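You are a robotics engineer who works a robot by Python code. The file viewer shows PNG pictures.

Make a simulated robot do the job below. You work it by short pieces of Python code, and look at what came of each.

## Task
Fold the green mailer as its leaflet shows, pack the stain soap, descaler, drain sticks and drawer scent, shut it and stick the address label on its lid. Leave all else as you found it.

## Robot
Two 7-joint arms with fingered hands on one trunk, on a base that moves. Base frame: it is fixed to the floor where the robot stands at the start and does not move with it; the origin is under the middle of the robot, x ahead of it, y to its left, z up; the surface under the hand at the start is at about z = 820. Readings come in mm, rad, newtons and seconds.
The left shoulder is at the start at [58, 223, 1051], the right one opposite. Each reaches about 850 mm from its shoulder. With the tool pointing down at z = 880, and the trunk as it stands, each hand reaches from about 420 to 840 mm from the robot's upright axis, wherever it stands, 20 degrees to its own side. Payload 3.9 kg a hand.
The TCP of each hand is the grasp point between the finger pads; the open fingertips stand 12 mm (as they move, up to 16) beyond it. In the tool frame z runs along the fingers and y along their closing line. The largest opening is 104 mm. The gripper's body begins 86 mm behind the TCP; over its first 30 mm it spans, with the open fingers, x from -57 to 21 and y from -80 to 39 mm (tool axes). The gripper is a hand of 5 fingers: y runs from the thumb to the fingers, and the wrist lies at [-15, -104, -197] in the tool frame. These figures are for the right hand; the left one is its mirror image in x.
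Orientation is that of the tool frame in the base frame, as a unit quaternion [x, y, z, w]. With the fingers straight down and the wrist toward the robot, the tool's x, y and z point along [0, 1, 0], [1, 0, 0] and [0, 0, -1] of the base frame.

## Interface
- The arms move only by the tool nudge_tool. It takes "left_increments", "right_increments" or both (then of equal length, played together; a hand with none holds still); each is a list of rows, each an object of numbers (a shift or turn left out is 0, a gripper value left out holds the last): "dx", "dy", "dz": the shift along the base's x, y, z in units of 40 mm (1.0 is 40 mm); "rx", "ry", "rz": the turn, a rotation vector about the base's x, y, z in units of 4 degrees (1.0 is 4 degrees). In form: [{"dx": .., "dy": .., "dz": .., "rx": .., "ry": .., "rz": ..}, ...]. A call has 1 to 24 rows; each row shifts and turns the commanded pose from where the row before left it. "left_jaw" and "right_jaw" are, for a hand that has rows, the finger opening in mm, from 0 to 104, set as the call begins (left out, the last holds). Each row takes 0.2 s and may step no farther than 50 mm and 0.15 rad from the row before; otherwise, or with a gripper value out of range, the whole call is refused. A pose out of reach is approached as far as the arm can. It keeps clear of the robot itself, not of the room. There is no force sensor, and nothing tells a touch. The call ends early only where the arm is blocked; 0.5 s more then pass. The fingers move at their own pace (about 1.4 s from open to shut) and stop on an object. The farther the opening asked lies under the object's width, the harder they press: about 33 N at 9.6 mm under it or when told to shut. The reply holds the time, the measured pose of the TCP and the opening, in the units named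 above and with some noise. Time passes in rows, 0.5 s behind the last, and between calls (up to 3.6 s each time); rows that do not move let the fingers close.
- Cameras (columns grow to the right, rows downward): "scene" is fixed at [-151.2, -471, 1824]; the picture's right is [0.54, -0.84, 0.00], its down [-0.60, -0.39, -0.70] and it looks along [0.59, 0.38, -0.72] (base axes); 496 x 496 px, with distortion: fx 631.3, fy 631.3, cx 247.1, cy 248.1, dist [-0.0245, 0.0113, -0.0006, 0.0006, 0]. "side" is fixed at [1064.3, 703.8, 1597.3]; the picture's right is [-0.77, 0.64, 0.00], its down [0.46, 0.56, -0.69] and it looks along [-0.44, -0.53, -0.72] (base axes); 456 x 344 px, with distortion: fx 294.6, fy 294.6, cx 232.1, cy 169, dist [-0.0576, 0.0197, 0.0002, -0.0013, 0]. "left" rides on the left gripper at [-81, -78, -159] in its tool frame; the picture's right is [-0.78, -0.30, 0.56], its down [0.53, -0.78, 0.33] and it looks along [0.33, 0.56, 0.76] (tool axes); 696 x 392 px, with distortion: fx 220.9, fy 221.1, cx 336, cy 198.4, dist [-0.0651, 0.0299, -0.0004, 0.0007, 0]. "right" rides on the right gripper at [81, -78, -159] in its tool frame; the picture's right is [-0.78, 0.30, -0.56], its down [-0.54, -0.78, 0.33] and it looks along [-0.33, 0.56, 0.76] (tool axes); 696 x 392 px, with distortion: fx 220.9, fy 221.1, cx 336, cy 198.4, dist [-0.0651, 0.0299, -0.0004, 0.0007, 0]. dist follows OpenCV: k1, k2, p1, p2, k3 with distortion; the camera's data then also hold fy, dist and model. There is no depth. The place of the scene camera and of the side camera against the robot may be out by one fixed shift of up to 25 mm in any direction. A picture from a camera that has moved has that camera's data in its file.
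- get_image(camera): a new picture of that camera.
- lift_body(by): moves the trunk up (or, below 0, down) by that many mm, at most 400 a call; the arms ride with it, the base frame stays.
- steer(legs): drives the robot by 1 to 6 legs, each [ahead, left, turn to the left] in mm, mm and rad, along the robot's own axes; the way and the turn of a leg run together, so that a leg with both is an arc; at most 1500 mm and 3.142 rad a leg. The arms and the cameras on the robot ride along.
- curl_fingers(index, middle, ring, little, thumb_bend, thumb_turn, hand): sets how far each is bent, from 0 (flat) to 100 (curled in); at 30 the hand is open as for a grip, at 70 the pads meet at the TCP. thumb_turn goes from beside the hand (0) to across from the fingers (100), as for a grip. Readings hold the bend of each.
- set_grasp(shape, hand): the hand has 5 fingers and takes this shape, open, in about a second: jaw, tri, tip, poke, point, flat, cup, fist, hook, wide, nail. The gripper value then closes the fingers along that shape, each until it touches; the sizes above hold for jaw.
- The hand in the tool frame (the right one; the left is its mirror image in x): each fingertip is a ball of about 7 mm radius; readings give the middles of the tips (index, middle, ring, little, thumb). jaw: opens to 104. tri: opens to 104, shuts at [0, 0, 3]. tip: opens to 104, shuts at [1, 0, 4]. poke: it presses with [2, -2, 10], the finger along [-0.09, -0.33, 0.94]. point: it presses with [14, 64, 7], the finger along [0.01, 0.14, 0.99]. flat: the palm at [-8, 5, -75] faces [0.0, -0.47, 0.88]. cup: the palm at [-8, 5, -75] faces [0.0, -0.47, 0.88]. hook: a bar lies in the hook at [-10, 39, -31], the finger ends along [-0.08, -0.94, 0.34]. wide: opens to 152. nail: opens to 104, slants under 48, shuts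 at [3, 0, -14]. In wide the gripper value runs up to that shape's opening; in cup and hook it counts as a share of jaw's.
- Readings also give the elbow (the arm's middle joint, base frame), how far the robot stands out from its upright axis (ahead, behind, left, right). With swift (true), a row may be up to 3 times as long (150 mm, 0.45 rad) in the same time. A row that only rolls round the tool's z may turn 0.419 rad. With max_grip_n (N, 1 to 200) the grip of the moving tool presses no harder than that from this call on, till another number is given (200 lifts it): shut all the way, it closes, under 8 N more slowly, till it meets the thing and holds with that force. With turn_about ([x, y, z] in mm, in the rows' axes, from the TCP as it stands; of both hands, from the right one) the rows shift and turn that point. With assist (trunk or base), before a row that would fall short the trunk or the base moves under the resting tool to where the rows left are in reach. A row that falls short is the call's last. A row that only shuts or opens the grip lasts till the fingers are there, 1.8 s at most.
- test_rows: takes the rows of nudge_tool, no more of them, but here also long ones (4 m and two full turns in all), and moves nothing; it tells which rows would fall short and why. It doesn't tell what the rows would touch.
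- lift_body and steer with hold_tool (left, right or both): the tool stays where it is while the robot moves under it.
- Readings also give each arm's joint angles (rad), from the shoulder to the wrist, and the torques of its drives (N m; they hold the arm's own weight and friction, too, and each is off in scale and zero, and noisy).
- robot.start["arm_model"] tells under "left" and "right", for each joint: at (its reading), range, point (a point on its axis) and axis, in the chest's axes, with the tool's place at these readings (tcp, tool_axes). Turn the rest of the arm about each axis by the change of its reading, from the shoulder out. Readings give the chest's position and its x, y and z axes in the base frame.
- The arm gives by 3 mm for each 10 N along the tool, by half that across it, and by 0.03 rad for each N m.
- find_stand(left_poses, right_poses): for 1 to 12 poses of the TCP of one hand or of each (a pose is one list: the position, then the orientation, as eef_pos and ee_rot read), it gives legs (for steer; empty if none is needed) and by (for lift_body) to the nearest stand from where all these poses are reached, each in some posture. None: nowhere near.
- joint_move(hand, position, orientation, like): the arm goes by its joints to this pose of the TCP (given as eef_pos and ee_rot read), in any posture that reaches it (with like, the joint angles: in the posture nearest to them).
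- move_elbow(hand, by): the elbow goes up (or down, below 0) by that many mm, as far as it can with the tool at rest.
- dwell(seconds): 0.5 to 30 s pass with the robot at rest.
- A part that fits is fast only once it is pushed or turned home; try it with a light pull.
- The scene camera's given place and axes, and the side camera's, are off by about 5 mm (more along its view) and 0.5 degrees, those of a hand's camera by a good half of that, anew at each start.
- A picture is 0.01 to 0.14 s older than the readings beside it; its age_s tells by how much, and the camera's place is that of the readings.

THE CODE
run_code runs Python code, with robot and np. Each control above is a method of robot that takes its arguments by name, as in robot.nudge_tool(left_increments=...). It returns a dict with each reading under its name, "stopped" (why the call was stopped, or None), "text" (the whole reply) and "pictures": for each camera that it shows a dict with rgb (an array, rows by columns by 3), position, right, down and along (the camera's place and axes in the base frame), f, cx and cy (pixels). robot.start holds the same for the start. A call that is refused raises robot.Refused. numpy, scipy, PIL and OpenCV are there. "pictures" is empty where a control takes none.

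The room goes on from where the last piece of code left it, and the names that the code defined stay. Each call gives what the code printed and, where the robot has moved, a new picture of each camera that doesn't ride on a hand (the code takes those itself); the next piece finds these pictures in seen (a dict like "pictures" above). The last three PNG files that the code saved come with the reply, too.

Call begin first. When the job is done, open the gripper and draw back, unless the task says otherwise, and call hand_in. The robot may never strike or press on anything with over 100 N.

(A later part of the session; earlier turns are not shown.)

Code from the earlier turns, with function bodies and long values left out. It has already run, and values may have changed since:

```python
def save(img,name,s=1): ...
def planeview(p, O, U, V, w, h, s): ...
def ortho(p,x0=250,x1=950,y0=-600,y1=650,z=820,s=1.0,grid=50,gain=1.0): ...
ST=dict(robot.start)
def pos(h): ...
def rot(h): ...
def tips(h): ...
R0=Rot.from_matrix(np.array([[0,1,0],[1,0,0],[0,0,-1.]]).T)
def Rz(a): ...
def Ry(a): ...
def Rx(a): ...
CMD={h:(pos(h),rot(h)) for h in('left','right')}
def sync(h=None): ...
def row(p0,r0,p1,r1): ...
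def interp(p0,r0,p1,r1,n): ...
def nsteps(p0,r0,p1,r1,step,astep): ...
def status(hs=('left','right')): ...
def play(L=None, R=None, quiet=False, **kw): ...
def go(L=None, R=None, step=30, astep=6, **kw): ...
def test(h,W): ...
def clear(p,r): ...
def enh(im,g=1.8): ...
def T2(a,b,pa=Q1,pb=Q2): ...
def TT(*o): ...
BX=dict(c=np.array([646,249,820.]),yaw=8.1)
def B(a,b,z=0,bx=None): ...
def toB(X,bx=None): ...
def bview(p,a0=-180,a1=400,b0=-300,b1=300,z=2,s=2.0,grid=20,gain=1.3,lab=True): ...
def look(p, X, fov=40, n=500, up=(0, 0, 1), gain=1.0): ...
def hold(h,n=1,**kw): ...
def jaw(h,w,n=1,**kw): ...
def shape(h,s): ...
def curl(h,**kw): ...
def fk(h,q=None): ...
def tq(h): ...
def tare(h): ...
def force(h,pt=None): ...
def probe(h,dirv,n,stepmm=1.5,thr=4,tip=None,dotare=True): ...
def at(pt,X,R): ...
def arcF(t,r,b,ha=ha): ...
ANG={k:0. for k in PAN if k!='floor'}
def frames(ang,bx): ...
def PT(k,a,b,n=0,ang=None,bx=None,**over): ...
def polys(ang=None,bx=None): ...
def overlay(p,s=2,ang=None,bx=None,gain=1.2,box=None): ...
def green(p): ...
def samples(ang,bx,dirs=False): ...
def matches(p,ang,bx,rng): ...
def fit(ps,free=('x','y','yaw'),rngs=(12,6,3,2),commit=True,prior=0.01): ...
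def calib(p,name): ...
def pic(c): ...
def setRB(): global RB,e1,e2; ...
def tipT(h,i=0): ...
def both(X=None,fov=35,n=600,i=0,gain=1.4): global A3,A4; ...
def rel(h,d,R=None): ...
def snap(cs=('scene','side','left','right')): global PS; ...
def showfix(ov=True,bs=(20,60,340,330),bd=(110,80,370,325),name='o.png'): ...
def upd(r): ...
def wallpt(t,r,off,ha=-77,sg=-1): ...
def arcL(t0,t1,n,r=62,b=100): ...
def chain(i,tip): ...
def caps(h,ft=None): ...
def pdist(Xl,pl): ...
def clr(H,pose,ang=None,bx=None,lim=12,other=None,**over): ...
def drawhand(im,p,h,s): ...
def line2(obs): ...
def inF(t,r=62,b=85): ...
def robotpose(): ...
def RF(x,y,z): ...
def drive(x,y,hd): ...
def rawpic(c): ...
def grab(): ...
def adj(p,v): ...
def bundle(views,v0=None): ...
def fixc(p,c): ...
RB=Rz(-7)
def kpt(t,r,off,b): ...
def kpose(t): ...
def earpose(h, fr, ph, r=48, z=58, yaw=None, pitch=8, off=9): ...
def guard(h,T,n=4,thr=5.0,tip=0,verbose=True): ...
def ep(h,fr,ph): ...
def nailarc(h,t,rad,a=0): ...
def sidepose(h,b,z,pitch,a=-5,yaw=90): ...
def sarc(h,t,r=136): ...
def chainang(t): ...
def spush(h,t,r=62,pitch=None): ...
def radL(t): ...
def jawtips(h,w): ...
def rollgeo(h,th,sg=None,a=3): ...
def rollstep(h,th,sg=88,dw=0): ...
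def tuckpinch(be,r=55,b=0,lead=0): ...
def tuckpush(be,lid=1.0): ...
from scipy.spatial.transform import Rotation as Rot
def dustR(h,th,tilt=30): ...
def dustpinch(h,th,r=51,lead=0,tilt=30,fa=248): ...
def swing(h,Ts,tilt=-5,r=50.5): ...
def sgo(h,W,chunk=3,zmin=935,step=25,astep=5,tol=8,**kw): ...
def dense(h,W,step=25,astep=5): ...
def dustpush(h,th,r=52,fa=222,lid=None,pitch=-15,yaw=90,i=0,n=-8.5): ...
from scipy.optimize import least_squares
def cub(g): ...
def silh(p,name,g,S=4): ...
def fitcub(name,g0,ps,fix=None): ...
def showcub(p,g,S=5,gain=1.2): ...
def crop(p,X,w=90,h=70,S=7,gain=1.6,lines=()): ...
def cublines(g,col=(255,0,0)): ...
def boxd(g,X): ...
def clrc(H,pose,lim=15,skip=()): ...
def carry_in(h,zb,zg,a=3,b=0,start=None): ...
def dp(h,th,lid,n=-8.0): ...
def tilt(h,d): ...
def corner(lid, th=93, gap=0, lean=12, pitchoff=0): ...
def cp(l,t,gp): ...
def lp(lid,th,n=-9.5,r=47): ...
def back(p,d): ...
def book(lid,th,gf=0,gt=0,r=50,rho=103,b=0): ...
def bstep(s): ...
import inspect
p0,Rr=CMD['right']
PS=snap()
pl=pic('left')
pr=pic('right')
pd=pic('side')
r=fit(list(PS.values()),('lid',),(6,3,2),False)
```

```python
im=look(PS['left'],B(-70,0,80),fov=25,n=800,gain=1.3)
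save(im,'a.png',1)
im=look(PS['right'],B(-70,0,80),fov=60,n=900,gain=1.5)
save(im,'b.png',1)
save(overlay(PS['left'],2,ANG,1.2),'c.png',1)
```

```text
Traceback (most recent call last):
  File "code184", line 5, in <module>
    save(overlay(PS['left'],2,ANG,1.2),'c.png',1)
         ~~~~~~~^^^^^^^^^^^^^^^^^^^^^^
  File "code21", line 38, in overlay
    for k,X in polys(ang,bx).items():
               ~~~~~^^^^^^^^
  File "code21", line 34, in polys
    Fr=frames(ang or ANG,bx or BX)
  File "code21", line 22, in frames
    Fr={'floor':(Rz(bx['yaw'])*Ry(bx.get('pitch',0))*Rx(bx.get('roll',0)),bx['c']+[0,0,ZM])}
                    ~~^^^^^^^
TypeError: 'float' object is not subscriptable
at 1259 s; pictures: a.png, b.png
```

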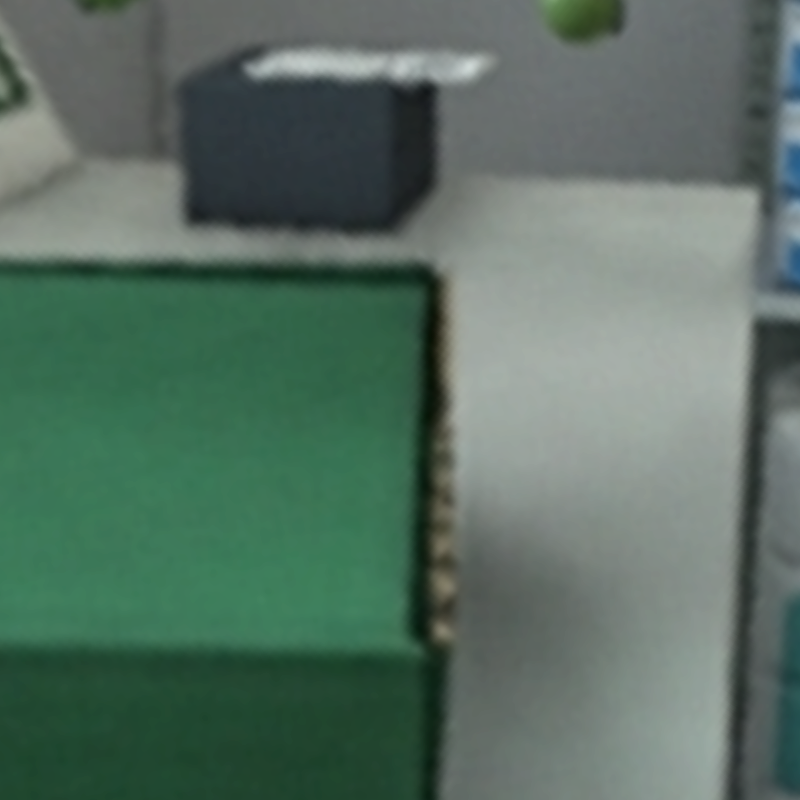

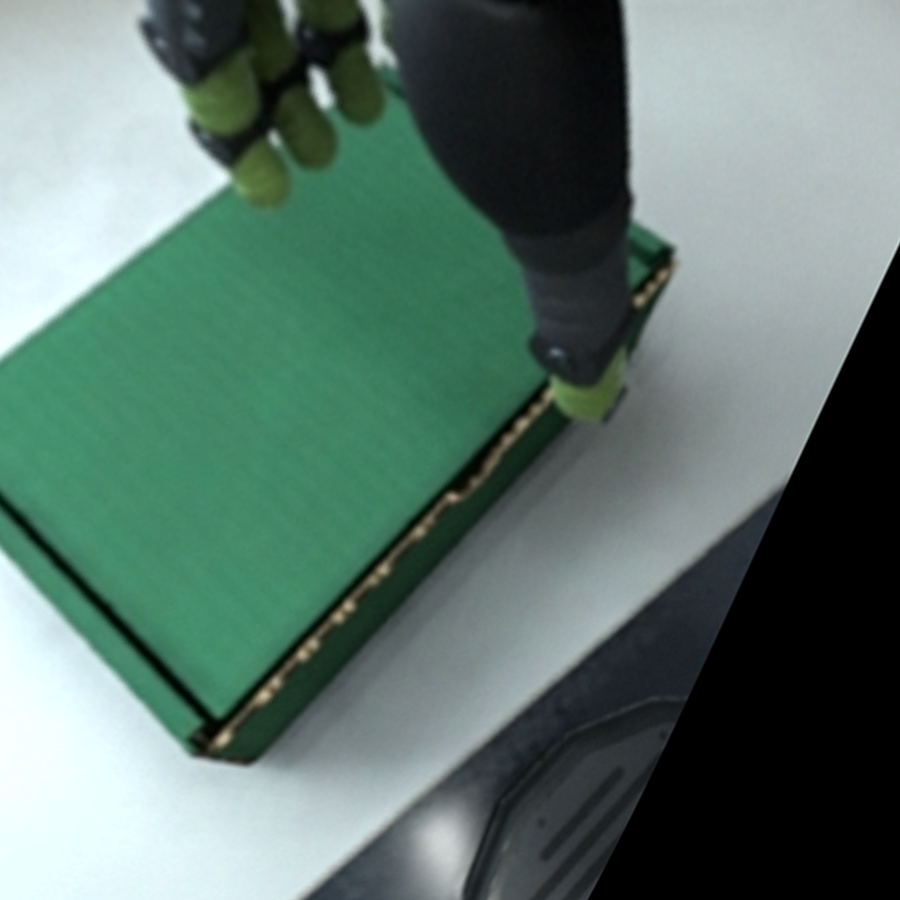

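```python
import types
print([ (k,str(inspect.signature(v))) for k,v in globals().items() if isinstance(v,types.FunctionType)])
am=robot.start['arm_model']['right']
print(am)
print({k:v for k,v in ST.items() if k not in ('text','pictures')})
```

```text
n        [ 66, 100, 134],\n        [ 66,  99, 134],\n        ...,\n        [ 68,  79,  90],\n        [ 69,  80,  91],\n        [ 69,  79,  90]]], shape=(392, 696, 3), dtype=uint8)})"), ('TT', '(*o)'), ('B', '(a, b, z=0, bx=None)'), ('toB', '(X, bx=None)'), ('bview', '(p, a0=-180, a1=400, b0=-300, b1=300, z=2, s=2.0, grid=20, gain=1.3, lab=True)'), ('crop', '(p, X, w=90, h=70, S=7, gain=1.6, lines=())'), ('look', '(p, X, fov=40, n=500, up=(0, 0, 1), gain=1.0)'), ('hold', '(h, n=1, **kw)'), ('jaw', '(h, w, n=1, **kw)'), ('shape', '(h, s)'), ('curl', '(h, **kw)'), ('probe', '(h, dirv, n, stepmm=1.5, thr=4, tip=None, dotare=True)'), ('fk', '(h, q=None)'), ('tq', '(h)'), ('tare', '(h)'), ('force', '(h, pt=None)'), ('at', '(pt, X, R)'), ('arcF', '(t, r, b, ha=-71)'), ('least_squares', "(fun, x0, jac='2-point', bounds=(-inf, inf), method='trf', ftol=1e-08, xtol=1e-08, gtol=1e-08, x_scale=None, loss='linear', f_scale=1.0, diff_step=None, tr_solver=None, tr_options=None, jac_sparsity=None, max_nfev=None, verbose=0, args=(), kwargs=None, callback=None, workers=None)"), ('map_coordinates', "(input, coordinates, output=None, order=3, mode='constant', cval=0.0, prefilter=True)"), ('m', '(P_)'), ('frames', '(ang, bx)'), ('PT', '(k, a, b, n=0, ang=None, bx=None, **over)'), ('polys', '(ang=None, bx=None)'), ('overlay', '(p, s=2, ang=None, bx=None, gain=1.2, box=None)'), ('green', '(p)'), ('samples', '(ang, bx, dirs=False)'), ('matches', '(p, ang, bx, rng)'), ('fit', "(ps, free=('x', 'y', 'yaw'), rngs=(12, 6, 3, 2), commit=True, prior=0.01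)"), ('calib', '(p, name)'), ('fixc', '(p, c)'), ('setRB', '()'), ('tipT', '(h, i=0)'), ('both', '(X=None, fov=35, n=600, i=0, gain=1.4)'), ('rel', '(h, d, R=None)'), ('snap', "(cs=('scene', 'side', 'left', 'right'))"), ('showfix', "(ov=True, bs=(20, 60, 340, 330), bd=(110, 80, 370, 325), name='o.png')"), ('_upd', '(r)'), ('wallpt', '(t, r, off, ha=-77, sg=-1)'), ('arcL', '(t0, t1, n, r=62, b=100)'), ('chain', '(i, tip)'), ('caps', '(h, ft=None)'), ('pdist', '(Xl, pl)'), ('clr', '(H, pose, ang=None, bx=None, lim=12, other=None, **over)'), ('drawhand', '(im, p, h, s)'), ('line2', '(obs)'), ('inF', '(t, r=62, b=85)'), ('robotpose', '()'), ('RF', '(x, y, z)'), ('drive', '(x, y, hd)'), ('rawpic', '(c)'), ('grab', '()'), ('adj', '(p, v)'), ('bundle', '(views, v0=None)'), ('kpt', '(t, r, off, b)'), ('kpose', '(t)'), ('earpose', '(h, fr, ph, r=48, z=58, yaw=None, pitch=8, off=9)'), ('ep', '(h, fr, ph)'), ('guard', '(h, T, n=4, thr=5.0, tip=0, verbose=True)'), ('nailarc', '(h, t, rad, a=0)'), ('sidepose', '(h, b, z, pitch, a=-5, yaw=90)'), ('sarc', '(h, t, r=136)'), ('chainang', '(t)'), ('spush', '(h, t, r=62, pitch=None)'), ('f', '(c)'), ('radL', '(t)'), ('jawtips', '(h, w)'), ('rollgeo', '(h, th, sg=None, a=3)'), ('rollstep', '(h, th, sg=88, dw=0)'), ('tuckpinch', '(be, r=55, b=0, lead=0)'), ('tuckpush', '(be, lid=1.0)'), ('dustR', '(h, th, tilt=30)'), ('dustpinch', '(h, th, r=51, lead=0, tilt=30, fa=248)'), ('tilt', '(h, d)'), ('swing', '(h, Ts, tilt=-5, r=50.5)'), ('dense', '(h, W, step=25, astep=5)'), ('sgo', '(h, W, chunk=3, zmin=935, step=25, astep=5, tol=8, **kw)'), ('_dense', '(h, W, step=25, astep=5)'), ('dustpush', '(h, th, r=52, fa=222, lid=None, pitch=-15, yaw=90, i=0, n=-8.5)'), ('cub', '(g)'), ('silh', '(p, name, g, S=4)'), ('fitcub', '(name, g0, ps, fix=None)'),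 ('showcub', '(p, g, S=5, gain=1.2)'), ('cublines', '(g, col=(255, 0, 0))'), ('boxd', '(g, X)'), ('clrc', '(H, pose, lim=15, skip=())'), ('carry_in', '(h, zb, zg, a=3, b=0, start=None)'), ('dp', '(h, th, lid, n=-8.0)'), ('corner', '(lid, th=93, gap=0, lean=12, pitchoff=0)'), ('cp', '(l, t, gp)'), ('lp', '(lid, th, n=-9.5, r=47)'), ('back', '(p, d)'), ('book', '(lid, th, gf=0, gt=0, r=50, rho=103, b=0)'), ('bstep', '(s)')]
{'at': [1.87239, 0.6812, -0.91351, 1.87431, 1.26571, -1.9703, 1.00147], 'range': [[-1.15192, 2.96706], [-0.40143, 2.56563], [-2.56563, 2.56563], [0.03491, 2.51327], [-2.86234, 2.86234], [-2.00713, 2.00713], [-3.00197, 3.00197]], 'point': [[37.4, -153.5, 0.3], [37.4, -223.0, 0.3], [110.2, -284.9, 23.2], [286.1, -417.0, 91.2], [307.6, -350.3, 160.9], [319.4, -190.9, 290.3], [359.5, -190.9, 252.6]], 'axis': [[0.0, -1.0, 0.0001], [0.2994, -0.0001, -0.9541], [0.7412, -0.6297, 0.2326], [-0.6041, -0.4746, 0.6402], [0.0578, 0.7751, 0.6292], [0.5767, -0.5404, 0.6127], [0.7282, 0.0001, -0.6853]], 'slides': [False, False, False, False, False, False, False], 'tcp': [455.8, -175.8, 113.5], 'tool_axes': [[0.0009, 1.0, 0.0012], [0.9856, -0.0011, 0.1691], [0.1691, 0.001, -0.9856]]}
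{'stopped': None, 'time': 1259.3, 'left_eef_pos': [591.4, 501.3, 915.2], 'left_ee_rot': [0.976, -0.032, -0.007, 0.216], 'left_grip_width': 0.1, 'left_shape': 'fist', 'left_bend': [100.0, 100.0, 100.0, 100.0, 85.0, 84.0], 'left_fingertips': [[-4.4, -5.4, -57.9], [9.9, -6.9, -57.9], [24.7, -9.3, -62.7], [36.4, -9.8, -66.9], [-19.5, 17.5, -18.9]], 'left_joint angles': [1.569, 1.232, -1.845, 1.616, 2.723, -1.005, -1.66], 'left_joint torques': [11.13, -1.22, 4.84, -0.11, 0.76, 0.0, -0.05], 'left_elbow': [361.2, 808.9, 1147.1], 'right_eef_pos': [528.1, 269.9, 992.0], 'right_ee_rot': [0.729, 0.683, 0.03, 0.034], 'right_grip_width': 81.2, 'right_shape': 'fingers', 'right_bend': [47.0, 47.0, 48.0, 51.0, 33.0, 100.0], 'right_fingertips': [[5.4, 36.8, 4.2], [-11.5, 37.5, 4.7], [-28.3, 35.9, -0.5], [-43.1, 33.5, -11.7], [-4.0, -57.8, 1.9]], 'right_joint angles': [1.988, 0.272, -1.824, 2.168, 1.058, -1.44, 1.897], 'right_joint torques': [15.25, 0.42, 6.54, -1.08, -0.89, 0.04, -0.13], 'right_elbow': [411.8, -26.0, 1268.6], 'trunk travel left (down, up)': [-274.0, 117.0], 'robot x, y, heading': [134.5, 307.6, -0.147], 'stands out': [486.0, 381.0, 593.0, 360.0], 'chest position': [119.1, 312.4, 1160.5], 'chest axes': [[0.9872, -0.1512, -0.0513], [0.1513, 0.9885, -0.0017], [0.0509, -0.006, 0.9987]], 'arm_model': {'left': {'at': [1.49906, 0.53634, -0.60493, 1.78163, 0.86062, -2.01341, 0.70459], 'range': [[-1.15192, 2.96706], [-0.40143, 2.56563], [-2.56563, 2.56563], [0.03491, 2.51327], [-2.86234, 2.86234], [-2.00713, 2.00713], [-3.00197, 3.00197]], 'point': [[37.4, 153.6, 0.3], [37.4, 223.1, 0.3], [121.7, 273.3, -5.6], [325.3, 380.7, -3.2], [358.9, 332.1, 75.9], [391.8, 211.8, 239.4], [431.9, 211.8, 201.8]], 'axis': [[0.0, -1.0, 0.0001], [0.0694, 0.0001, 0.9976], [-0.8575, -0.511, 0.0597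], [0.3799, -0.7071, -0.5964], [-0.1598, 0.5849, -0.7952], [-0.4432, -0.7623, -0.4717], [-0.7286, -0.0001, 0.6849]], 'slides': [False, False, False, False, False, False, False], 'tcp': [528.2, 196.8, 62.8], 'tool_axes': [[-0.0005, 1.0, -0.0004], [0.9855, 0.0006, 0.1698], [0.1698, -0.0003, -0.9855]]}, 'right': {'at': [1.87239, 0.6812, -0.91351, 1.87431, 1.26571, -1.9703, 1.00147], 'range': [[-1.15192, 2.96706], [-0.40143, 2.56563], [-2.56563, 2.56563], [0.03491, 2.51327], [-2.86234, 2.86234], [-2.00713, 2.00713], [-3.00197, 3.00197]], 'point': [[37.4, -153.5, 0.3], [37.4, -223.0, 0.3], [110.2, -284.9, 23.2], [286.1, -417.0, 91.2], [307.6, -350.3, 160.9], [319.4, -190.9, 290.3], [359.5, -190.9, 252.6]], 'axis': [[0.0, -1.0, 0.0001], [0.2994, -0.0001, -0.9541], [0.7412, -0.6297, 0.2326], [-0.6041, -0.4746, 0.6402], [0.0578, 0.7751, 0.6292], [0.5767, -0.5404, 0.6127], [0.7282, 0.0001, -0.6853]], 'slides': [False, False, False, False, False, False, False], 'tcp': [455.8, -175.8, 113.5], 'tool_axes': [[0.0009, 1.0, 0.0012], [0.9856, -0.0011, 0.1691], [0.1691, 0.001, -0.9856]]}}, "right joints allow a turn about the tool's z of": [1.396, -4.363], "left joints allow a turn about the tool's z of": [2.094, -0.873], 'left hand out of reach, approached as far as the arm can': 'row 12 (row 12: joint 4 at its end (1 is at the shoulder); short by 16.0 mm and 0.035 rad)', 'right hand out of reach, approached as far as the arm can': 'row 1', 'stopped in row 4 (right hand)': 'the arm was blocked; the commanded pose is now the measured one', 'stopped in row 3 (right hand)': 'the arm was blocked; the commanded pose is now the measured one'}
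at 1259 s; pictures: none, as the robot has not moved
```

```python
def FKc(h,q):
    am=robot.start['arm_model'][h]
    P=[np.array(p,float) for p in am['point']]; A=[np.array(a,float)/np.linalg.norm(a) for a in am['axis']]
    R=Rot.identity(); t=np.zeros(3); pts=[]
    for i in range(7):
        pi=R.apply(P[i])+t; ai=R.apply(A[i]); pts.append(pi)
        Ri=Rot.from_rotvec(ai*(q[i]-am['at'][i]))
        R=Ri*R; t=Ri.apply(t-pi)+pi
    T=np.array(am['tool_axes']).T
    return R.apply(am['tcp'])+t, R*Rot.from_matrix(T), np.array(pts)
def chest(): return np.array(ST['chest position']), Rot.from_matrix(np.array(ST['chest axes']).T)
def IK(h,pose,q0,ch=None,w=0.5):
    c,Rc=ch or chest()
    p=Rc.inv().apply(pose[0]-c); R=Rc.inv()*pose[1]
    rg=np.array(robot.start['arm_model'][h]['range'])
    def res(q):
        a,b,_=FKc(h,q)
        return np.r_[a-p,(b*R.inv()).as_rotvec()*300,(q-q0)*w]
    s=least_squares(res,np.clip(q0,rg[:,0]+.06,rg[:,1]-.06),bounds=(rg[:,0]+.05,rg[:,1]-.05))
    a,b,pts=FKc(h,s.x)
    return s.x,np.linalg.norm(s.fun[:6]),Rc.apply(pts)+c
def IKall(h,pose,ch=None,n=25,seed=0):
    rg=np.array(robot.start['arm_model'][h]['range']); rs=np.random.RandomState(seed); out=[]
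    for k in range(n):
        q0=rs.uniform(rg[:,0],rg[:,1])
        q,e,pts=IK(h,pose,q0,ch,w=0.05)
        if e<1.5: out.append((np.min(np.minimum(q-rg[:,0],rg[:,1]-q)),q,pts[3],pts[5]))
    out.sort(key=lambda o:-o[0]); return out
q=np.array(ST['right_joint angles']); a,b,pts=FKc('right',q); c,Rc=chest(); print(Rc.apply(a)+c, Rc.apply(pts)+c)
tri_tips=np.array([[8,7,4],[-8,7,4],[-27,8,0],[-42,10,-12],[0,-8,3.]])
cs=caps('right',jawtips('right',0))
for c_ in cs: print(c_)
```

```text
[524.7 268.4 992.8] [[ 132.8  155.  1159.1]
 [ 122.3   86.3 1159.3]
 [ 205.6   46.9 1193.4]
 [ 409.4  -27.6 1270.2]
 [ 420.2   67.1 1244.1]
 [ 402.   261.6 1179.9]
 [ 439.   259.2 1139.1]]
[[  11.    32.   -73. ]
 [  10.7   30.4  -68. ]
 [  10.4   28.8  -63. ]
 [  10.    27.1  -58. ]
 [   9.7   25.5  -53. ]
 [   9.4   23.9  -48. ]
 [   9.1   22.3  -43.1]
 [   8.7   20.7  -38.1]
 [   8.4   19.   -33.1]
 [   8.4   19.   -33.1]
 [   8.1   17.3  -27.8]
 [   7.7   15.6  -22.6]
 [   7.4   13.9  -17.4]
 [   7.    12.2  -12.2]
 [   7.    12.2  -12.2]
 [   6.7   10.5   -6.8]
 [   6.3    8.7   -1.4]
 [   6.     7.     4. ]
 [  11.    26.   -78. ]
 [  10.5   21.8  -80.8]
 [  10.    17.5  -83.5]
 [   9.5   13.2  -86.2]
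 [   8.9    9.   -89. ]
 [   8.4    4.8  -91.8]
 [   7.9    0.5  -94.5]
 [   7.4   -3.8  -97.2]
 [   6.9   -8.  -100. ]
 [   6.4  -12.2 -102.8]
 [   5.9  -16.5 -105.5]
 [   5.4  -20.8 -108.2]
 [   4.9  -25.  -111. ]
 [   4.3  -29.2 -113.8]
 [   3.8  -33.5 -116.5]
 [   3.3  -37.8 -119.2]
 [   2.8  -42.  -122. ]
 [ -11.    34.   -74. ]
 [ -11.    34.1  -68.9]
 [ -11.    34.3  -63.8]
 [ -11.    34.4  -58.7]
 [ -11.    34.5  -53.6]
 [ -11.    34.6  -48.5]
 [ -11.    34.8  -43.3]
 [ -11.    34.9  -38.2]
 [ -11.    35.   -33.1]
 [ -11.    35.2  -28. ]
 [ -11.    35.2  -28. ]
 [ -11.    32.6  -23.8]
 [ -11.    29.9  -19.5]
 [ -11.    27.3  -15.2]
 [ -11.    24.7  -11. ]
 [ -11.    22.1   -6.7]
 [ -11.    22.1   -6.7]
 [ -11.    17.1   -3.1]
 [ -11.    12.     0.4]
 [ -11.     7.     4. ]
 [ -11.    28.   -79. ]
 [ -11.    23.6  -81.7]
 [ -10.9   19.2  -84.4]
 [ -10.9   14.9  -87.1]
 [ -10.8   10.5  -89.8]
 [ -10.8    6.1  -92.4]
 [ -10.8    1.8  -95.1]
 [ -10.7   -2.6  -97.8]
 [ -10.7   -7.  -100.5]
 [ -10.7  -11.4 -103.2]
 [ -10.6  -15.8 -105.9]
 [ -10.6  -20.1 -108.6]
 [ -10.6  -24.5 -111.2]
 [ -10.5  -28.9 -113.9]
 [ -10.5  -33.2 -116.6]
 [ -10.4  -37.6 -119.3]
 [ -10.4  -42.  -122. ]
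 [ -29.    30.   -78. ]
 [ -28.9   30.   -72.6]
 [ -28.7   30.1  -67.2]
 [ -28.6   30.1  -61.9]
 [ -28.5   30.2  -56.5]
 [ -28.4   30.2  -51.1]
 [ -28.2   30.3  -45.7]
 [ -28.1   30.3  -40.4]
 [ -28.    30.4  -35. ]
 [ -28.    30.4  -35. ]
 [ -27.8   27.9  -29.5]
 [ -27.7   25.3  -24.1]
 [ -27.5   22.8  -18.6]
 [ -27.4   20.2  -13.2]
 [ -27.4   20.2  -13.2]
 [ -27.3   16.2   -8.8]
 [ -27.1   12.1   -4.4]
 [ -27.     8.     0. ]
 [ -29.    24.   -83. ]
 [ -28.5   19.6  -85.6]
 [ -28.    15.2  -88.2]
 [ -27.4   10.8  -90.8]
 [ -26.9    6.4  -93.4]
 [ -26.4    2.   -96. ]
 [ -25.9   -2.4  -98.6]
 [ -25.4   -6.8 -101.2]
 [ -24.8  -11.2 -103.8]
 [ -24.3  -15.6 -106.4]
 [ -23.8  -20.  -109. ]
 [ -23.3  -24.4 -111.6]
 [ -22.8  -28.8 -114.2]
 [ -22.2  -33.2 -116.8]
 [ -21.7  -37.6 -119.4]
 [ -21.2  -42.  -122. ]
 [ -45.    20.   -80. ]
 [ -44.8   20.9  -74.9]
 [ -44.6   21.9  -69.9]
 [ -44.4   22.8  -64.8]
 [ -44.1   23.8  -59.7]
 [ -43.9   24.7  -54.7]
 [ -43.7   25.7  -49.6]
 [ -43.5   26.6  -44.5]
 [ -43.5   26.6  -44.5]
 [ -43.3   25.1  -39.8]
 [ -43.1   23.6  -35. ]
 [ -42.9   22.   -30.2]
 [ -42.6   20.5  -25.5]
 [ -42.6   20.5  -25.5]
 [ -42.4   17.   -21. ]
 [ -42.2   13.5  -16.5]
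 [ -42.    10.   -12. ]
 [ -45.    14.   -85. ]
 [ -43.9    9.7  -87.8]
 [ -42.8    5.4  -90.7]
 [ -41.7    1.1  -93.5]
 [ -40.6   -3.2  -96.4]
 [ -39.5   -7.5  -99.2]
 [ -38.4  -11.8 -102.1]
 [ -37.4  -16.2 -104.9]
 [ -36.3  -20.5 -107.8]
 [ -35.2  -24.8 -110.6]
 [ -34.1  -29.1 -113.5]
 [ -33.   -33.4 -116.3]
 [ -31.9  -37.7 -119.2]
 [ -30.8  -42.  -122. ]
 [   8.   -30.   -95. ]
 [   7.9  -29.7  -89.7]
 [   7.7  -29.4  -84.3]
 [   7.6  -29.2  -79. ]
 [   7.4  -28.9  -73.7]
 [   7.3  -28.6  -68.3]
 [   7.2  -28.3  -63. ]
 [   7.   -28.   -57.7]
 [   6.9  -27.8  -52.3]
 [   6.8  -27.5  -47. ]
 [   6.8  -27.5  -47. ]
 [   6.3  -26.3  -41.6]
 [   5.9  -25.1  -36.3]
 [   5.4  -23.9  -30.9]
 [   5.   -22.7  -25.6]
 [   4.6  -21.5  -20.2]
 [   4.1  -20.3  -14.8]
 [   4.1  -20.3  -14.8]
 [   3.1  -17.2  -10.4]
 [   2.1  -14.1   -5.9]
 [   1.   -11.1   -1.5]
 [   0.    -8.     3. ]
 [ -14.   -56.  -138. ]
 [ -14.1  -59.4 -142.3]
 [ -14.3  -62.9 -146.6]
 [ -14.4  -66.3 -150.9]
 [ -14.6  -69.7 -155.1]
 [ -14.7  -73.1 -159.4]
 [ -14.9  -76.6 -163.7]
 [ -15.   -80.  -168. ]
 [ -15.  -100.  -193. ]
 [ -15.  -103.3 -197.1]
 [ -15.  -106.7 -201.2]
 [ -15.  -110.  -205.3]
 [ -15.  -113.3 -209.4]
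 [ -15.  -116.7 -213.6]
 [ -15.  -120.  -217.7]
 [ -15.  -123.3 -221.8]
 [ -15.  -126.7 -225.9]
 [ -15.  -130.  -230. ]
 [  81.   -80.  -162. ]
 [  83.   -84.  -167. ]
 [  85.   -88.  -172. ]
 [  81.   -85.  -168. ]
 [  75.9  -84.5 -167.8]
 [  70.9  -83.9 -167.7]
 [  65.8  -83.4 -167.5]
 [  60.8  -82.9 -167.4]
 [  55.7  -82.4 -167.2]
 [  50.7  -81.8 -167.1]
 [  45.6  -81.3 -166.9]
 [  40.6  -80.8 -166.7]
 [  35.5  -80.3 -166.6]
 [  30.5  -79.7 -166.4]
 [  25.4  -79.2 -166.3]
 [  20.4  -78.7 -166.1]
 [  15.3  -78.2 -165.9]
 [  10.3  -77.6 -165.8]
 [   5.2  -77.1 -165.6]
 [   0.2  -76.6 -165.5]
 [  -4.9  -76.1 -165.3]
 [  -9.9  -75.5 -165.2]
 [ -15.   -75.  -165. ]]
[ 9.5  9.5  9.5  9.5  9.5  9.5  9.5  9.5  9.5  8.   8.   8.   8.   8.   7.   7.   7.   7.  14.  14.  14.  14.  14.  14.  14.  14.  14.  14.  14.  14.  14.  14.  14.
 14.  14.   9.5  9.5  9.5  9.5  9.5  9.5  9.5  9.5  9.5  9.5  8.   8.   8.   8.   8.   8.   7.   7.   7.   7.  14.  14.  14.  14.  14.  14.  14.  14.  14.  14.  14.
 14.  14.  14.  14.  14.  14.   9.5  9.5  9.5  9.5  9.5  9.5  9.5  9.5  9.5  8.   8.   8.   8.   8.   7.   7.   7.   7.  14.  14.  14.  14.  14.  14.  14.  14.  14.
 14.  14.  14.  14.  14.  14.  14.   9.5  9.5  9.5  9.5  9.5  9.5  9.5  9.5  8.   8.   8.   8.   8.   7.   7.   7.   7.  14.  14.  14.  14.  14.  14.  14.  14.  14.
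 14.  14.  14.  14.  14.  15.  15.  15.  15.  15.  15.  15.  15.  15.  15.   9.5  9.5  9.5  9.5  9.5  9.5  9.5  7.5  7.5  7.5  7.5  7.5 33.  33.  33.  33.  33.  33.
 33.  33.  45.  45.  45.  45.  45.  45.  45.  45.  45.  45.  22.  22.  22.   8.   8.   8.   8.   8.   8.   8.   8.   8.   8.   8.   8.   8.   8.   8.   8.   8.   8.
  8.   8. ]
['ix0' 'ix0' 'ix0' 'ix0' 'ix0' 'ix0' 'ix0' 'ix0' 'ix0' 'ix1' 'ix1' 'ix1' 'ix1' 'ix1' 'ix2' 'ix2' 'ix2' 'ix2' 'palm0' 'palm0' 'palm0' 'palm0' 'palm0' 'palm0' 'palm0'
 'palm0' 'palm0' 'palm0' 'palm0' 'palm0' 'palm0' 'palm0' 'palm0' 'palm0' 'palm0' 'mi0' 'mi0' 'mi0' 'mi0' 'mi0' 'mi0' 'mi0' 'mi0' 'mi0' 'mi0' 'mi1' 'mi1' 'mi1' 'mi1'
 'mi1' 'mi1' 'mi2' 'mi2' 'mi2' 'mi2' 'palm1' 'palm1' 'palm1' 'palm1' 'palm1' 'palm1' 'palm1' 'palm1' 'palm1' 'palm1' 'palm1' 'palm1' 'palm1' 'palm1' 'palm1' 'palm1'
 'palm1' 'ri0' 'ri0' 'ri0' 'ri0' 'ri0' 'ri0' 'ri0' 'ri0' 'ri0' 'ri1' 'ri1' 'ri1' 'ri1' 'ri1' 'ri2' 'ri2' 'ri2' 'ri2' 'palm2' 'palm2' 'palm2' 'palm2' 'palm2' 'palm2'
 'palm2' 'palm2' 'palm2' 'palm2' 'palm2' 'palm2' 'palm2' 'palm2' 'palm2' 'palm2' 'li0' 'li0' 'li0' 'li0' 'li0' 'li0' 'li0' 'li0' 'li1' 'li1' 'li1' 'li1' 'li1' 'li2'
 'li2' 'li2' 'li2' 'palm3' 'palm3' 'palm3' 'palm3' 'palm3' 'palm3' 'palm3' 'palm3' 'palm3' 'palm3' 'palm3' 'palm3' 'palm3' 'palm3' 'th0' 'th0' 'th0' 'th0' 'th0' 'th0'
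 'th0' 'th0' 'th0' 'th0' 'th1' 'th1' 'th1' 'th1' 'th1' 'th1' 'th1' 'th2' 'th2' 'th2' 'th2' 'th2' 'flange' 'flange' 'flange' 'flange' 'flange' 'flange' 'flange' 'flange'
 'wrist' 'wrist' 'wrist' 'wrist' 'wrist' 'wrist' 'wrist' 'wrist' 'wrist' 'wrist' 'cam' 'cam' 'cam' 'stalk' 'stalk' 'stalk' 'stalk' 'stalk' 'stalk' 'stalk' 'stalk'
 'stalk' 'stalk' 'stalk' 'stalk' 'stalk' 'stalk' 'stalk' 'stalk' 'stalk' 'stalk' 'stalk' 'stalk']
at 1259 s; pictures: none, as the robot has not moved
```

```python
Rp=Rz(-13)*Ry(-75)*R0
pick=(np.array([457,-275,897.]),Rp)
place=(B(-44,-20,112),RB*Ry(-75)*R0)
print(Rp.as_matrix())
for cx,cy,cz,hd in [(-115,230,1100,-8),(-115,180,1100,-8),(-100,180,1158,-8),(-100,150,1100,-13),(-60,200,1158,-8)]:
    ch=(np.array([cx,cy,cz],float),Rz(hd)*Ry(3))
    print('chest',cx,cy,cz,hd)
    for nm,P_ in (('pick',pick),('place',place)):
        o=IKall('right',P_,ch,n=14)
        for m_,q,el,wr in o[:3]: print('  ',nm,round(m_,2),np.round(q,2).tolist(),'el',el,'wr',wr)
save(enh(PS['side']['rgb']) if False else PS['side']['rgb'],'a.png',3)
save(PS['left']['rgb'],'b.png',2)
```

```text
[[ 0.2  0.3  0.9]
 [ 1.  -0.1 -0.2]
 [ 0.   1.  -0.3]]
chest -115 230 1100 -8
   pick 1.05 [0.28, 0.69, -0.2, 1.46, 1.13, 0.4, -0.46] el [ -60.  -210.6  854.9] wr [ 241.5 -240.6  847.1]
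   pick 1.0 [0.27, 0.6, -0.08, 1.46, 0.89, 0.31, -0.3] el [ -57.  -188.8  837.8] wr [ 241.5 -240.6  847.1]
   pick 0.85 [0.27, 0.45, 0.1, 1.46, 0.2, 0.22, 0.23] el [ -45.9 -150.   815.4] wr [ 241.5 -240.6  847.1]
   place 0.4 [1.17, -0.0, -1.66, 1.25, -0.86, -1.36, 1.9] el [185.  -16.6 953.8] wr [313.4 248.4 882.1]
   place 0.4 [1.01, -0.01, -1.43, 1.25, -1.06, -1.22, 1.8] el [161.9 -12.2 913.7] wr [313.4 248.4 882.1]
   place 0.35 [0.85, -0.05, -1.19, 1.25, -1.26, -1.06, 1.72] el [133.2   4.7 876.9] wr [313.4 248.4 882.1]
chest -115 180 1100 -8
   pick 0.94 [0.24, 0.54, -0.12, 1.58, 1.17, 0.31, -0.67] el [ -60.  -220.2  824.4] wr [ 241.5 -240.6  847.1]
   pick 0.84 [0.23, 0.44, -0.02, 1.58, 0.89, 0.23, -0.47] el [ -55.9 -195.1  810.8] wr [ 241.5 -240.6  847.1]
   pick 0.72 [0.24, 0.32, 0.12, 1.58, 0.15, 0.16, 0.15] el [ -46.5 -160.7  797.2] wr [ 241.5 -240.6  847.1]
   place 0.25 [1.04, -0.16, -1.48, 1.1, -1.04, -1.25, 1.82] el [167.2 -13.8 924. ] wr [313.4 248.4 882.1]
   place 0.24 [1.18, -0.16, -1.69, 1.1, -0.83, -1.37, 1.91] el [186.8 -15.9 959.3] wr [313.4 248.4 882.1]
   place 0.22 [0.91, -0.18, -1.28, 1.1, -1.23, -1.13, 1.76] el [145.5  -3.6 895.5] wr [313.4 248.4 882.1]
chest -100 180 1158 -8
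   pick 1.01 [0.21, 0.6, -0.27, 1.46, 1.09, 0.53, -0.5] el [ -58.5 -234.7  890.1] wr [ 241.5 -240.6  847.1]
   pick 0.9 [0.18, 0.5, -0.12, 1.46, 0.83, 0.43, -0.35] el [ -58.6 -206.1  872. ] wr [ 241.5 -240.6  847.1]
   pick 0.71 [0.18, 0.31, 0.1, 1.46, 0.16, 0.33, 0.14] el [ -48.9 -154.1  849.7] wr [ 241.5 -240.6  847.1]
   place 0.23 [0.98, -0.18, -1.58, 1.0, -1.08, -1.31, 1.95] el [170.1  -5.2 965.8] wr [313.4 248.4 882.1]
   place 0.22 [1.06, -0.18, -1.72, 1.0, -0.95, -1.38, 2.0] el [182.2  -5.2 983.8] wr [313.4 248.4 882.1]
   place 0.13 [0.66, -0.27, -1.0, 1.0, -1.69, -0.96, 1.88] el [105.   29.7 906.5] wr [313.4 248.4 882.1]
chest -100 150 1100 -13
   pick 0.8 [0.27, 0.4, -0.17, 1.61, 1.13, 0.26, -0.74] el [ -58.  -216.7  807.2] wr [ 241.5 -240.6  847.1]
   pick 0.77 [0.49, 0.78, -0.73, 1.61, -1.46, -0.7, 2.24] el [ -49.5 -316.7  885. ] wr [ 241.5 -240.7  847.1]
   pick 0.73 [0.26, 0.33, -0.09, 1.61, 0.87, 0.19, -0.55] el [ -54.4 -196.1  798.8] wr [ 241.5 -240.6  847.1]
   place 0.07 [1.04, -0.34, -1.54, 0.95, -1.04, -1.24, 1.86] el [161.4  -9.  932.2] wr [313.4 248.4 882.1]
   place 0.06 [1.17, -0.34, -1.74, 0.95, -0.82, -1.35, 1.94] el [178.  -10.5 962.8] wr [313.4 248.4 882.1]
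   place 0.06 [0.94, -0.35, -1.39, 0.95, -1.2, -1.16, 1.81] el [146.8  -3.  912.4] wr [313.4 248.4 882.1]
chest -60 200 1158 -8
   pick 0.96 [0.05, 0.56, -0.06, 1.55, 0.84, 0.45, -0.3] el [ -57.3 -201.   878.6] wr [ 241.5 -240.6  847.1]
   pick 0.96 [0.08, 0.7, -0.23, 1.55, 1.13, 0.58, -0.47] el [ -56.2 -235.7  903.8] wr [ 241.5 -240.6  847.1]
   pick 0.77 [0.06, 0.37, 0.15, 1.55, 0.2, 0.34, 0.17] el [ -47.3 -148.8  852. ] wr [ 241.5 -240.6  847.1]
   place 0.35 [0.9, -0.05, -1.54, 1.25, -1.15, -1.36, 1.83] el [193.7 -23.7 941. ] wr [313.4 248.4 882.1]
   place 0.34 [1.01, -0.06, -1.7, 1.25, -0.99, -1.47, 1.89] el [214.8 -25.  968. ] wr [313.4 248.4 882.1]
   place 0.33 [0.77, -0.07, -1.35, 1.25, -1.32, -1.22, 1.78] el [166.7 -14.9 913.7] wr [313.4 248.4 882.1]
at 1259 s; pictures: a.png, b.png
```

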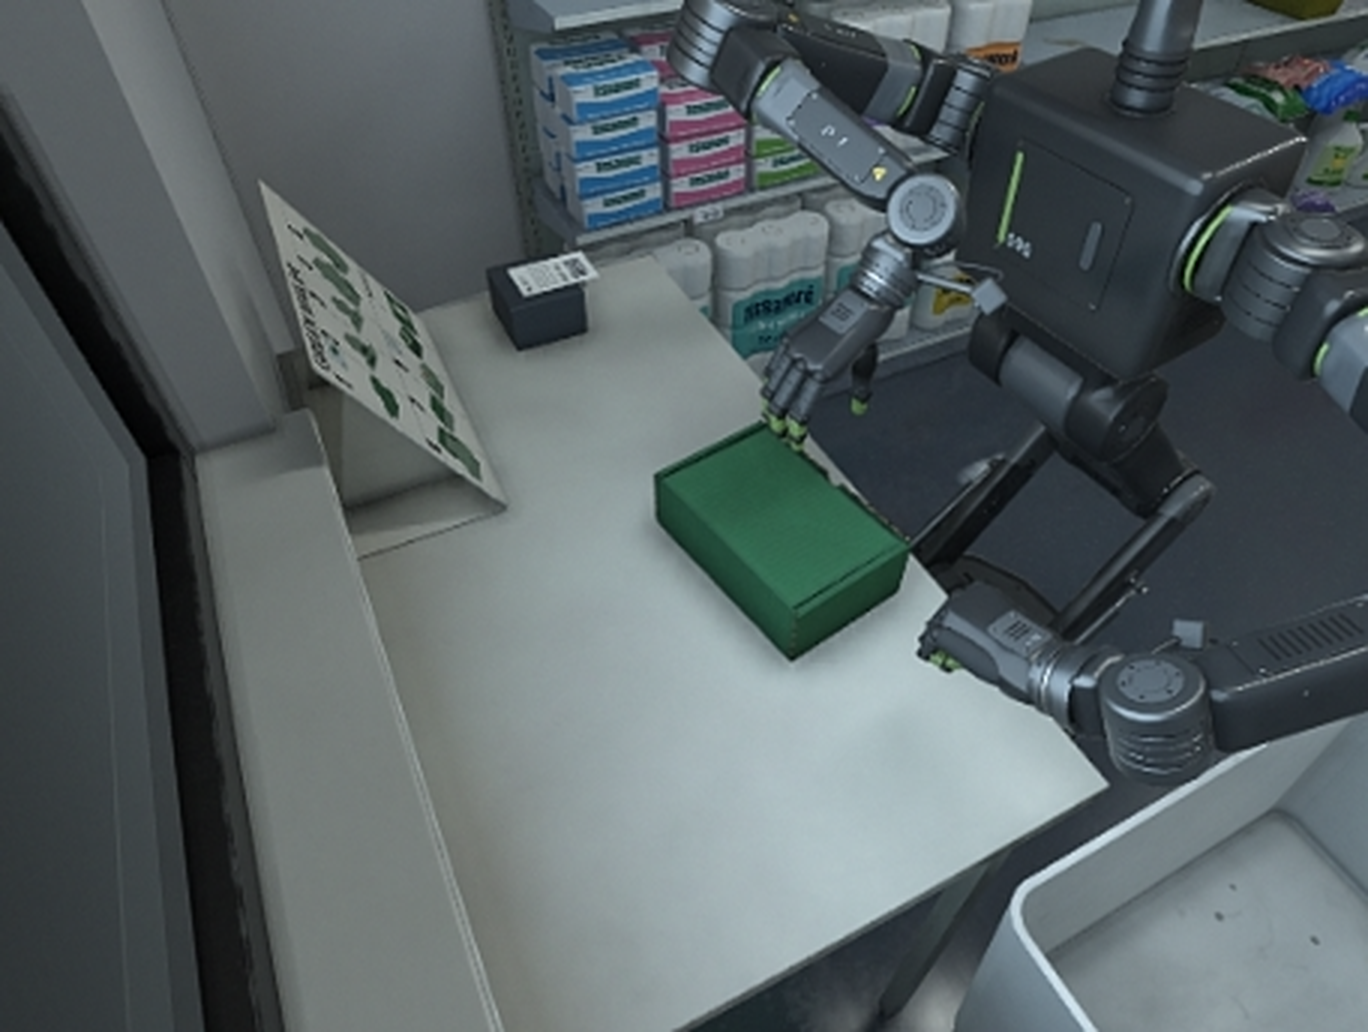

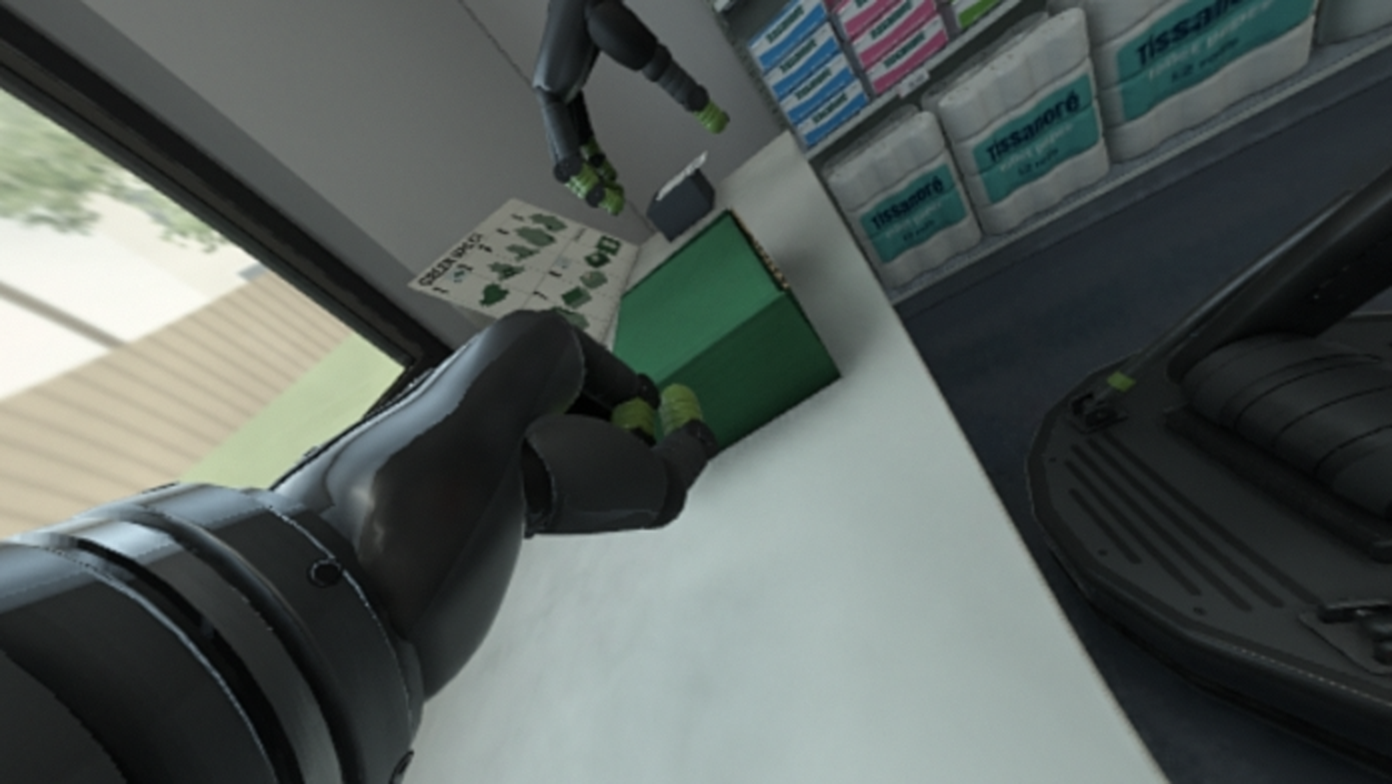

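```python
pL,RL=CMD['left']
W=[(pL+np.array([0,20,110]),RL),(np.array([560,600,1060.]),Rz(-165)*Ry(-25)*R0)]
print(test('left',W)['text'][:600])
ok=sgo('left',W,step=35,astep=7)
print(ok)
p=pic('left'); save(p['rgb'],'a.png',2)
save(look(p,np.array([-400,350,300.]),fov=90,n=900),'b.png',1)
```

```text
left hand would fall short: row 2 (row 2: joint 5, 6 at its end (1 is at the shoulder); short by 27.0 mm and 0.349 rad; no clear posture reaches the last pose from here; it does with the base 100.0 mm ahead and 0.0 to the left; it does with the tool turned by [0.07, -0.244, 0.0] rad about the base axes; with assist the robot looks for a place from which the rows are in reach)
left fingertips at the last pose, as now bent (base frame): [[587.0, 612.0, 1109.0], [592.0, 598.0, 1108.0], [600.0, 585.0, 1112.0], [606.0, 574.0, 1115.0], [547.0, 617.0, 1084.0]]
SGO stop 12 15 27.578614903580647 19.70323338258302 None
left pos [ 568.4  576.1 1049.1] err [0. 0. 0.] aerr [0. 0. 0.] w 0.1 elbow [ 430.1  736.9 1241.3] q [2.07, 0.88, -2.28, 1.18, 2.85, -2.01, -2.11]
False
at 1265 s; pictures: scene, side, a.png, b.png
```

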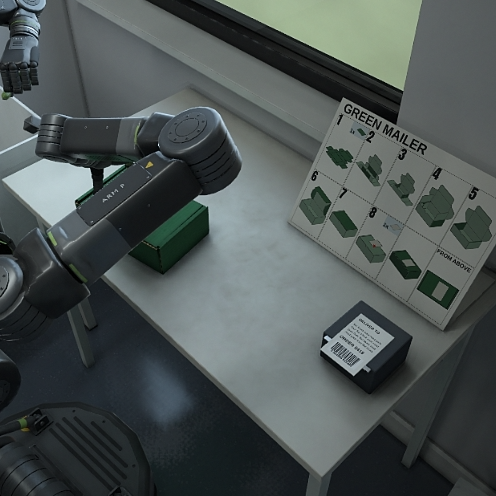

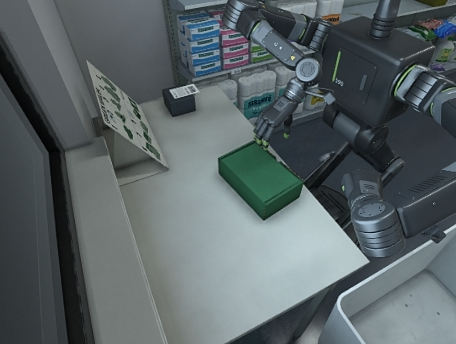

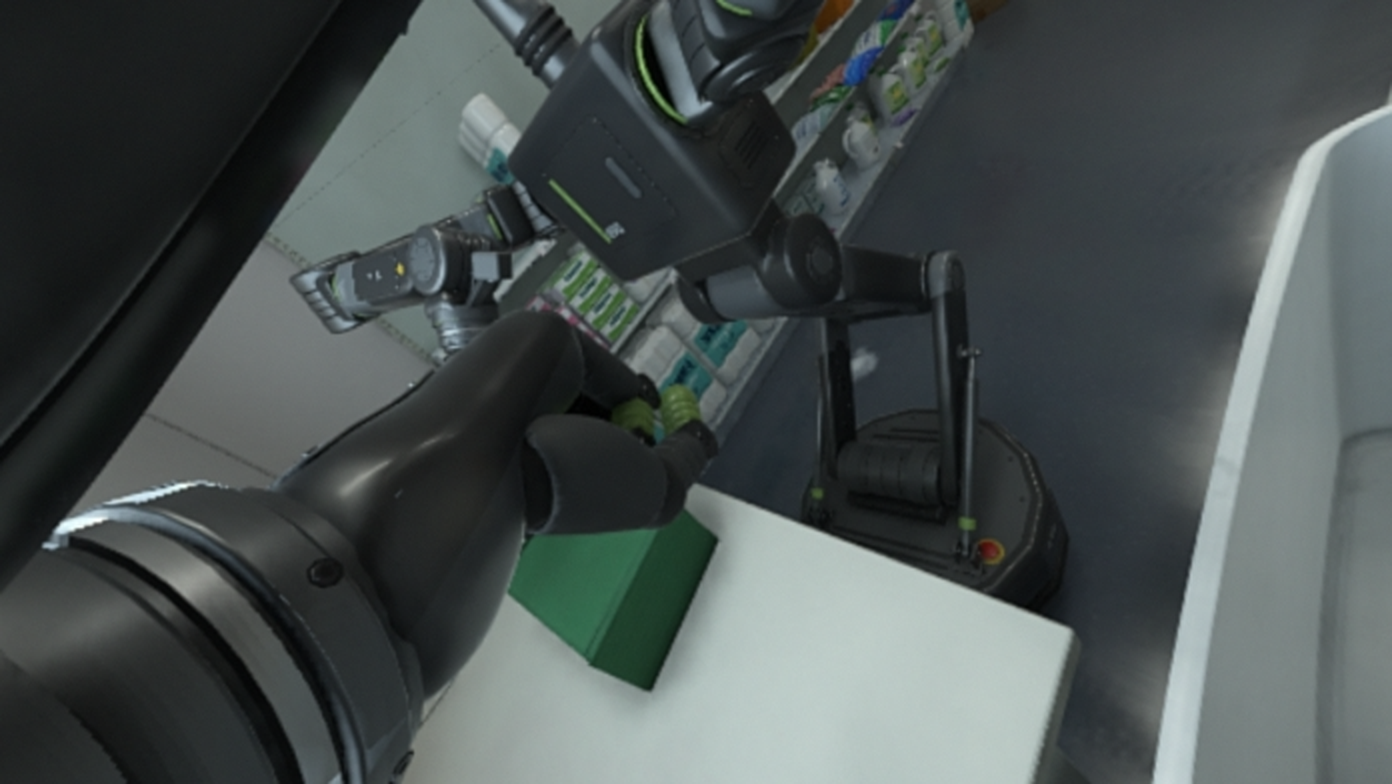

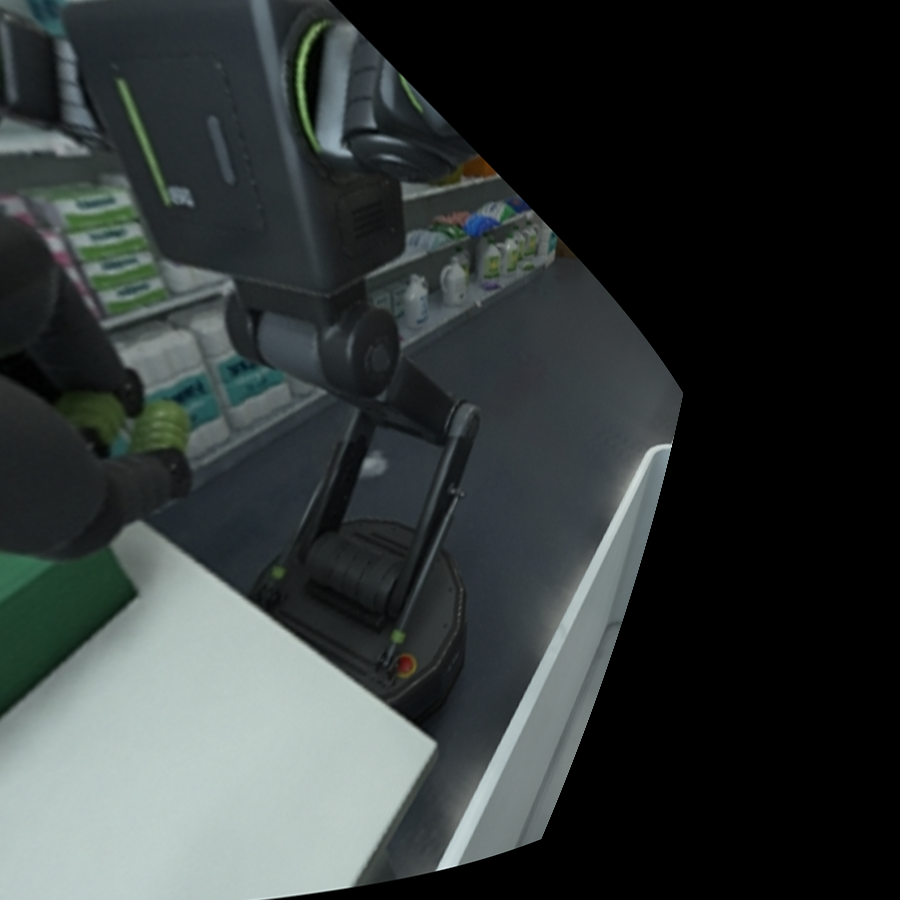

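```python
sync() if len(inspect.signature(sync).parameters)==0 else sync('left')
ok=sgo('left',[(np.array([600,540,1040.]),Rz(-95)*Ry(-20)*R0),(np.array([640,540,1030.]),Rz(-45)*Ry(-15)*R0)],step=35,astep=7)
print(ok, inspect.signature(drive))
print(robotpose())
```

```text
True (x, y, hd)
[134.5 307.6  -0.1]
at 1271 s; pictures: scene, side
```

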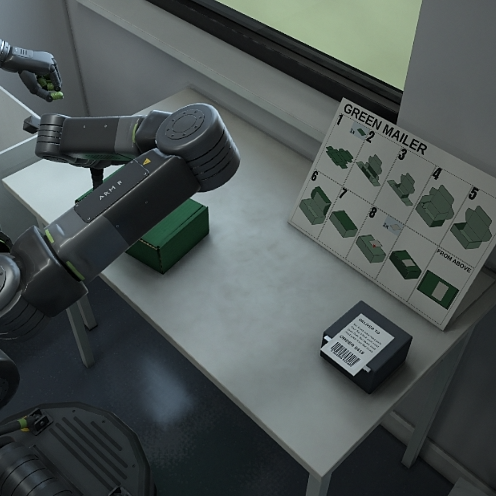

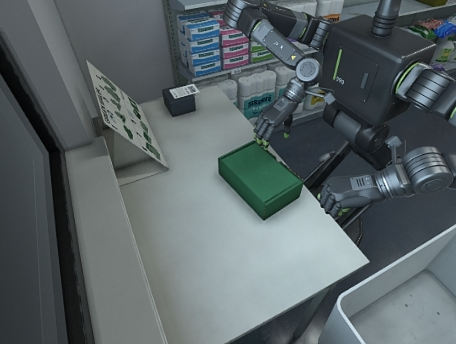

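```python
x,y,hd=ST['robot x, y, heading']
d=Rot.from_euler('z',-hd).apply([-50-x,240-y,0])
r=robot.steer(legs=[[float(d[0]),float(d[1]),0.0]]); upd(r); print(r['stopped'])
for h in ('left','right'): CMD[h]=(pos(h),rot(h))
status(); print(ST['robot x, y, heading'],ST['chest position'])
shape('right','tri'); 
print(tips('right'), ST['right_fingertips'])
```

```text
None
left pos [ 450.9  476.1 1029.6] err [0. 0. 0.] aerr [0. 0. 0.] w 0.1 elbow [ 113.2  776.  1188.5] q [2.15, 1.43, -2.04, 2.0, 1.76, -0.69, -0.13]
right pos [337.7 205.2 991.8] err [0. 0. 0.] aerr [0. 0. 0.] w 81.2 elbow [ 220.6  -92.5 1273. ] q [1.98, 0.27, -1.84, 2.17, 1.05, -1.43, 1.9]
[-56.9, 247.4, -0.154] [-69.9, 251.7, 1162.8]
[[ 395.9  208.6  994. ]
 [ 396.8  191.4  993.9]
 [ 324.6  180.3 1043.1]
 [ 322.9  168.9 1048. ]
 [ 280.5  208.8  985.3]] [[8.6, 55.7, 3.6], [-8.5, 57.8, 3.9], [-24.8, -8.7, -51.5], [-36.3, -9.2, -56.4], [0.6, -59.7, 2.0]]
at 1274 s; pictures: scene, side
```

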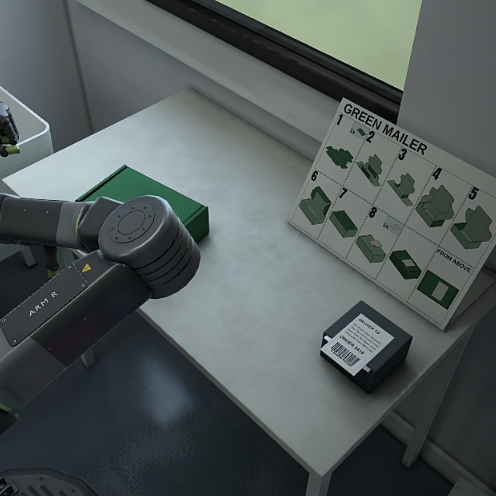

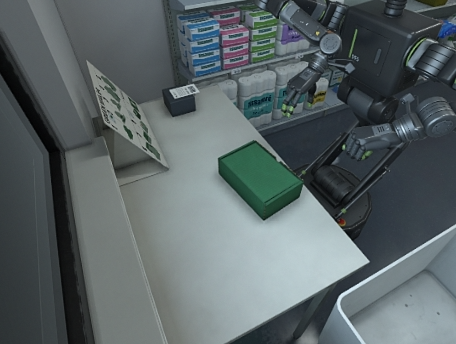

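```python
import cv2
ims=[pic('scene') for _ in range(10)]
pa=dict(ims[0]); pa['rgb']=np.mean([i['rgb'].astype(float) for i in ims],0).astype(np.uint8)
sub=pa['rgb'][235:325,345:485]
big=cv2.resize(sub,None,fx=10,fy=10,interpolation=cv2.INTER_CUBIC)
save(np.clip(big*1.8,0,255).astype(np.uint8),'a.png',1)
```

```text
at 1275 s; pictures: a.png
```

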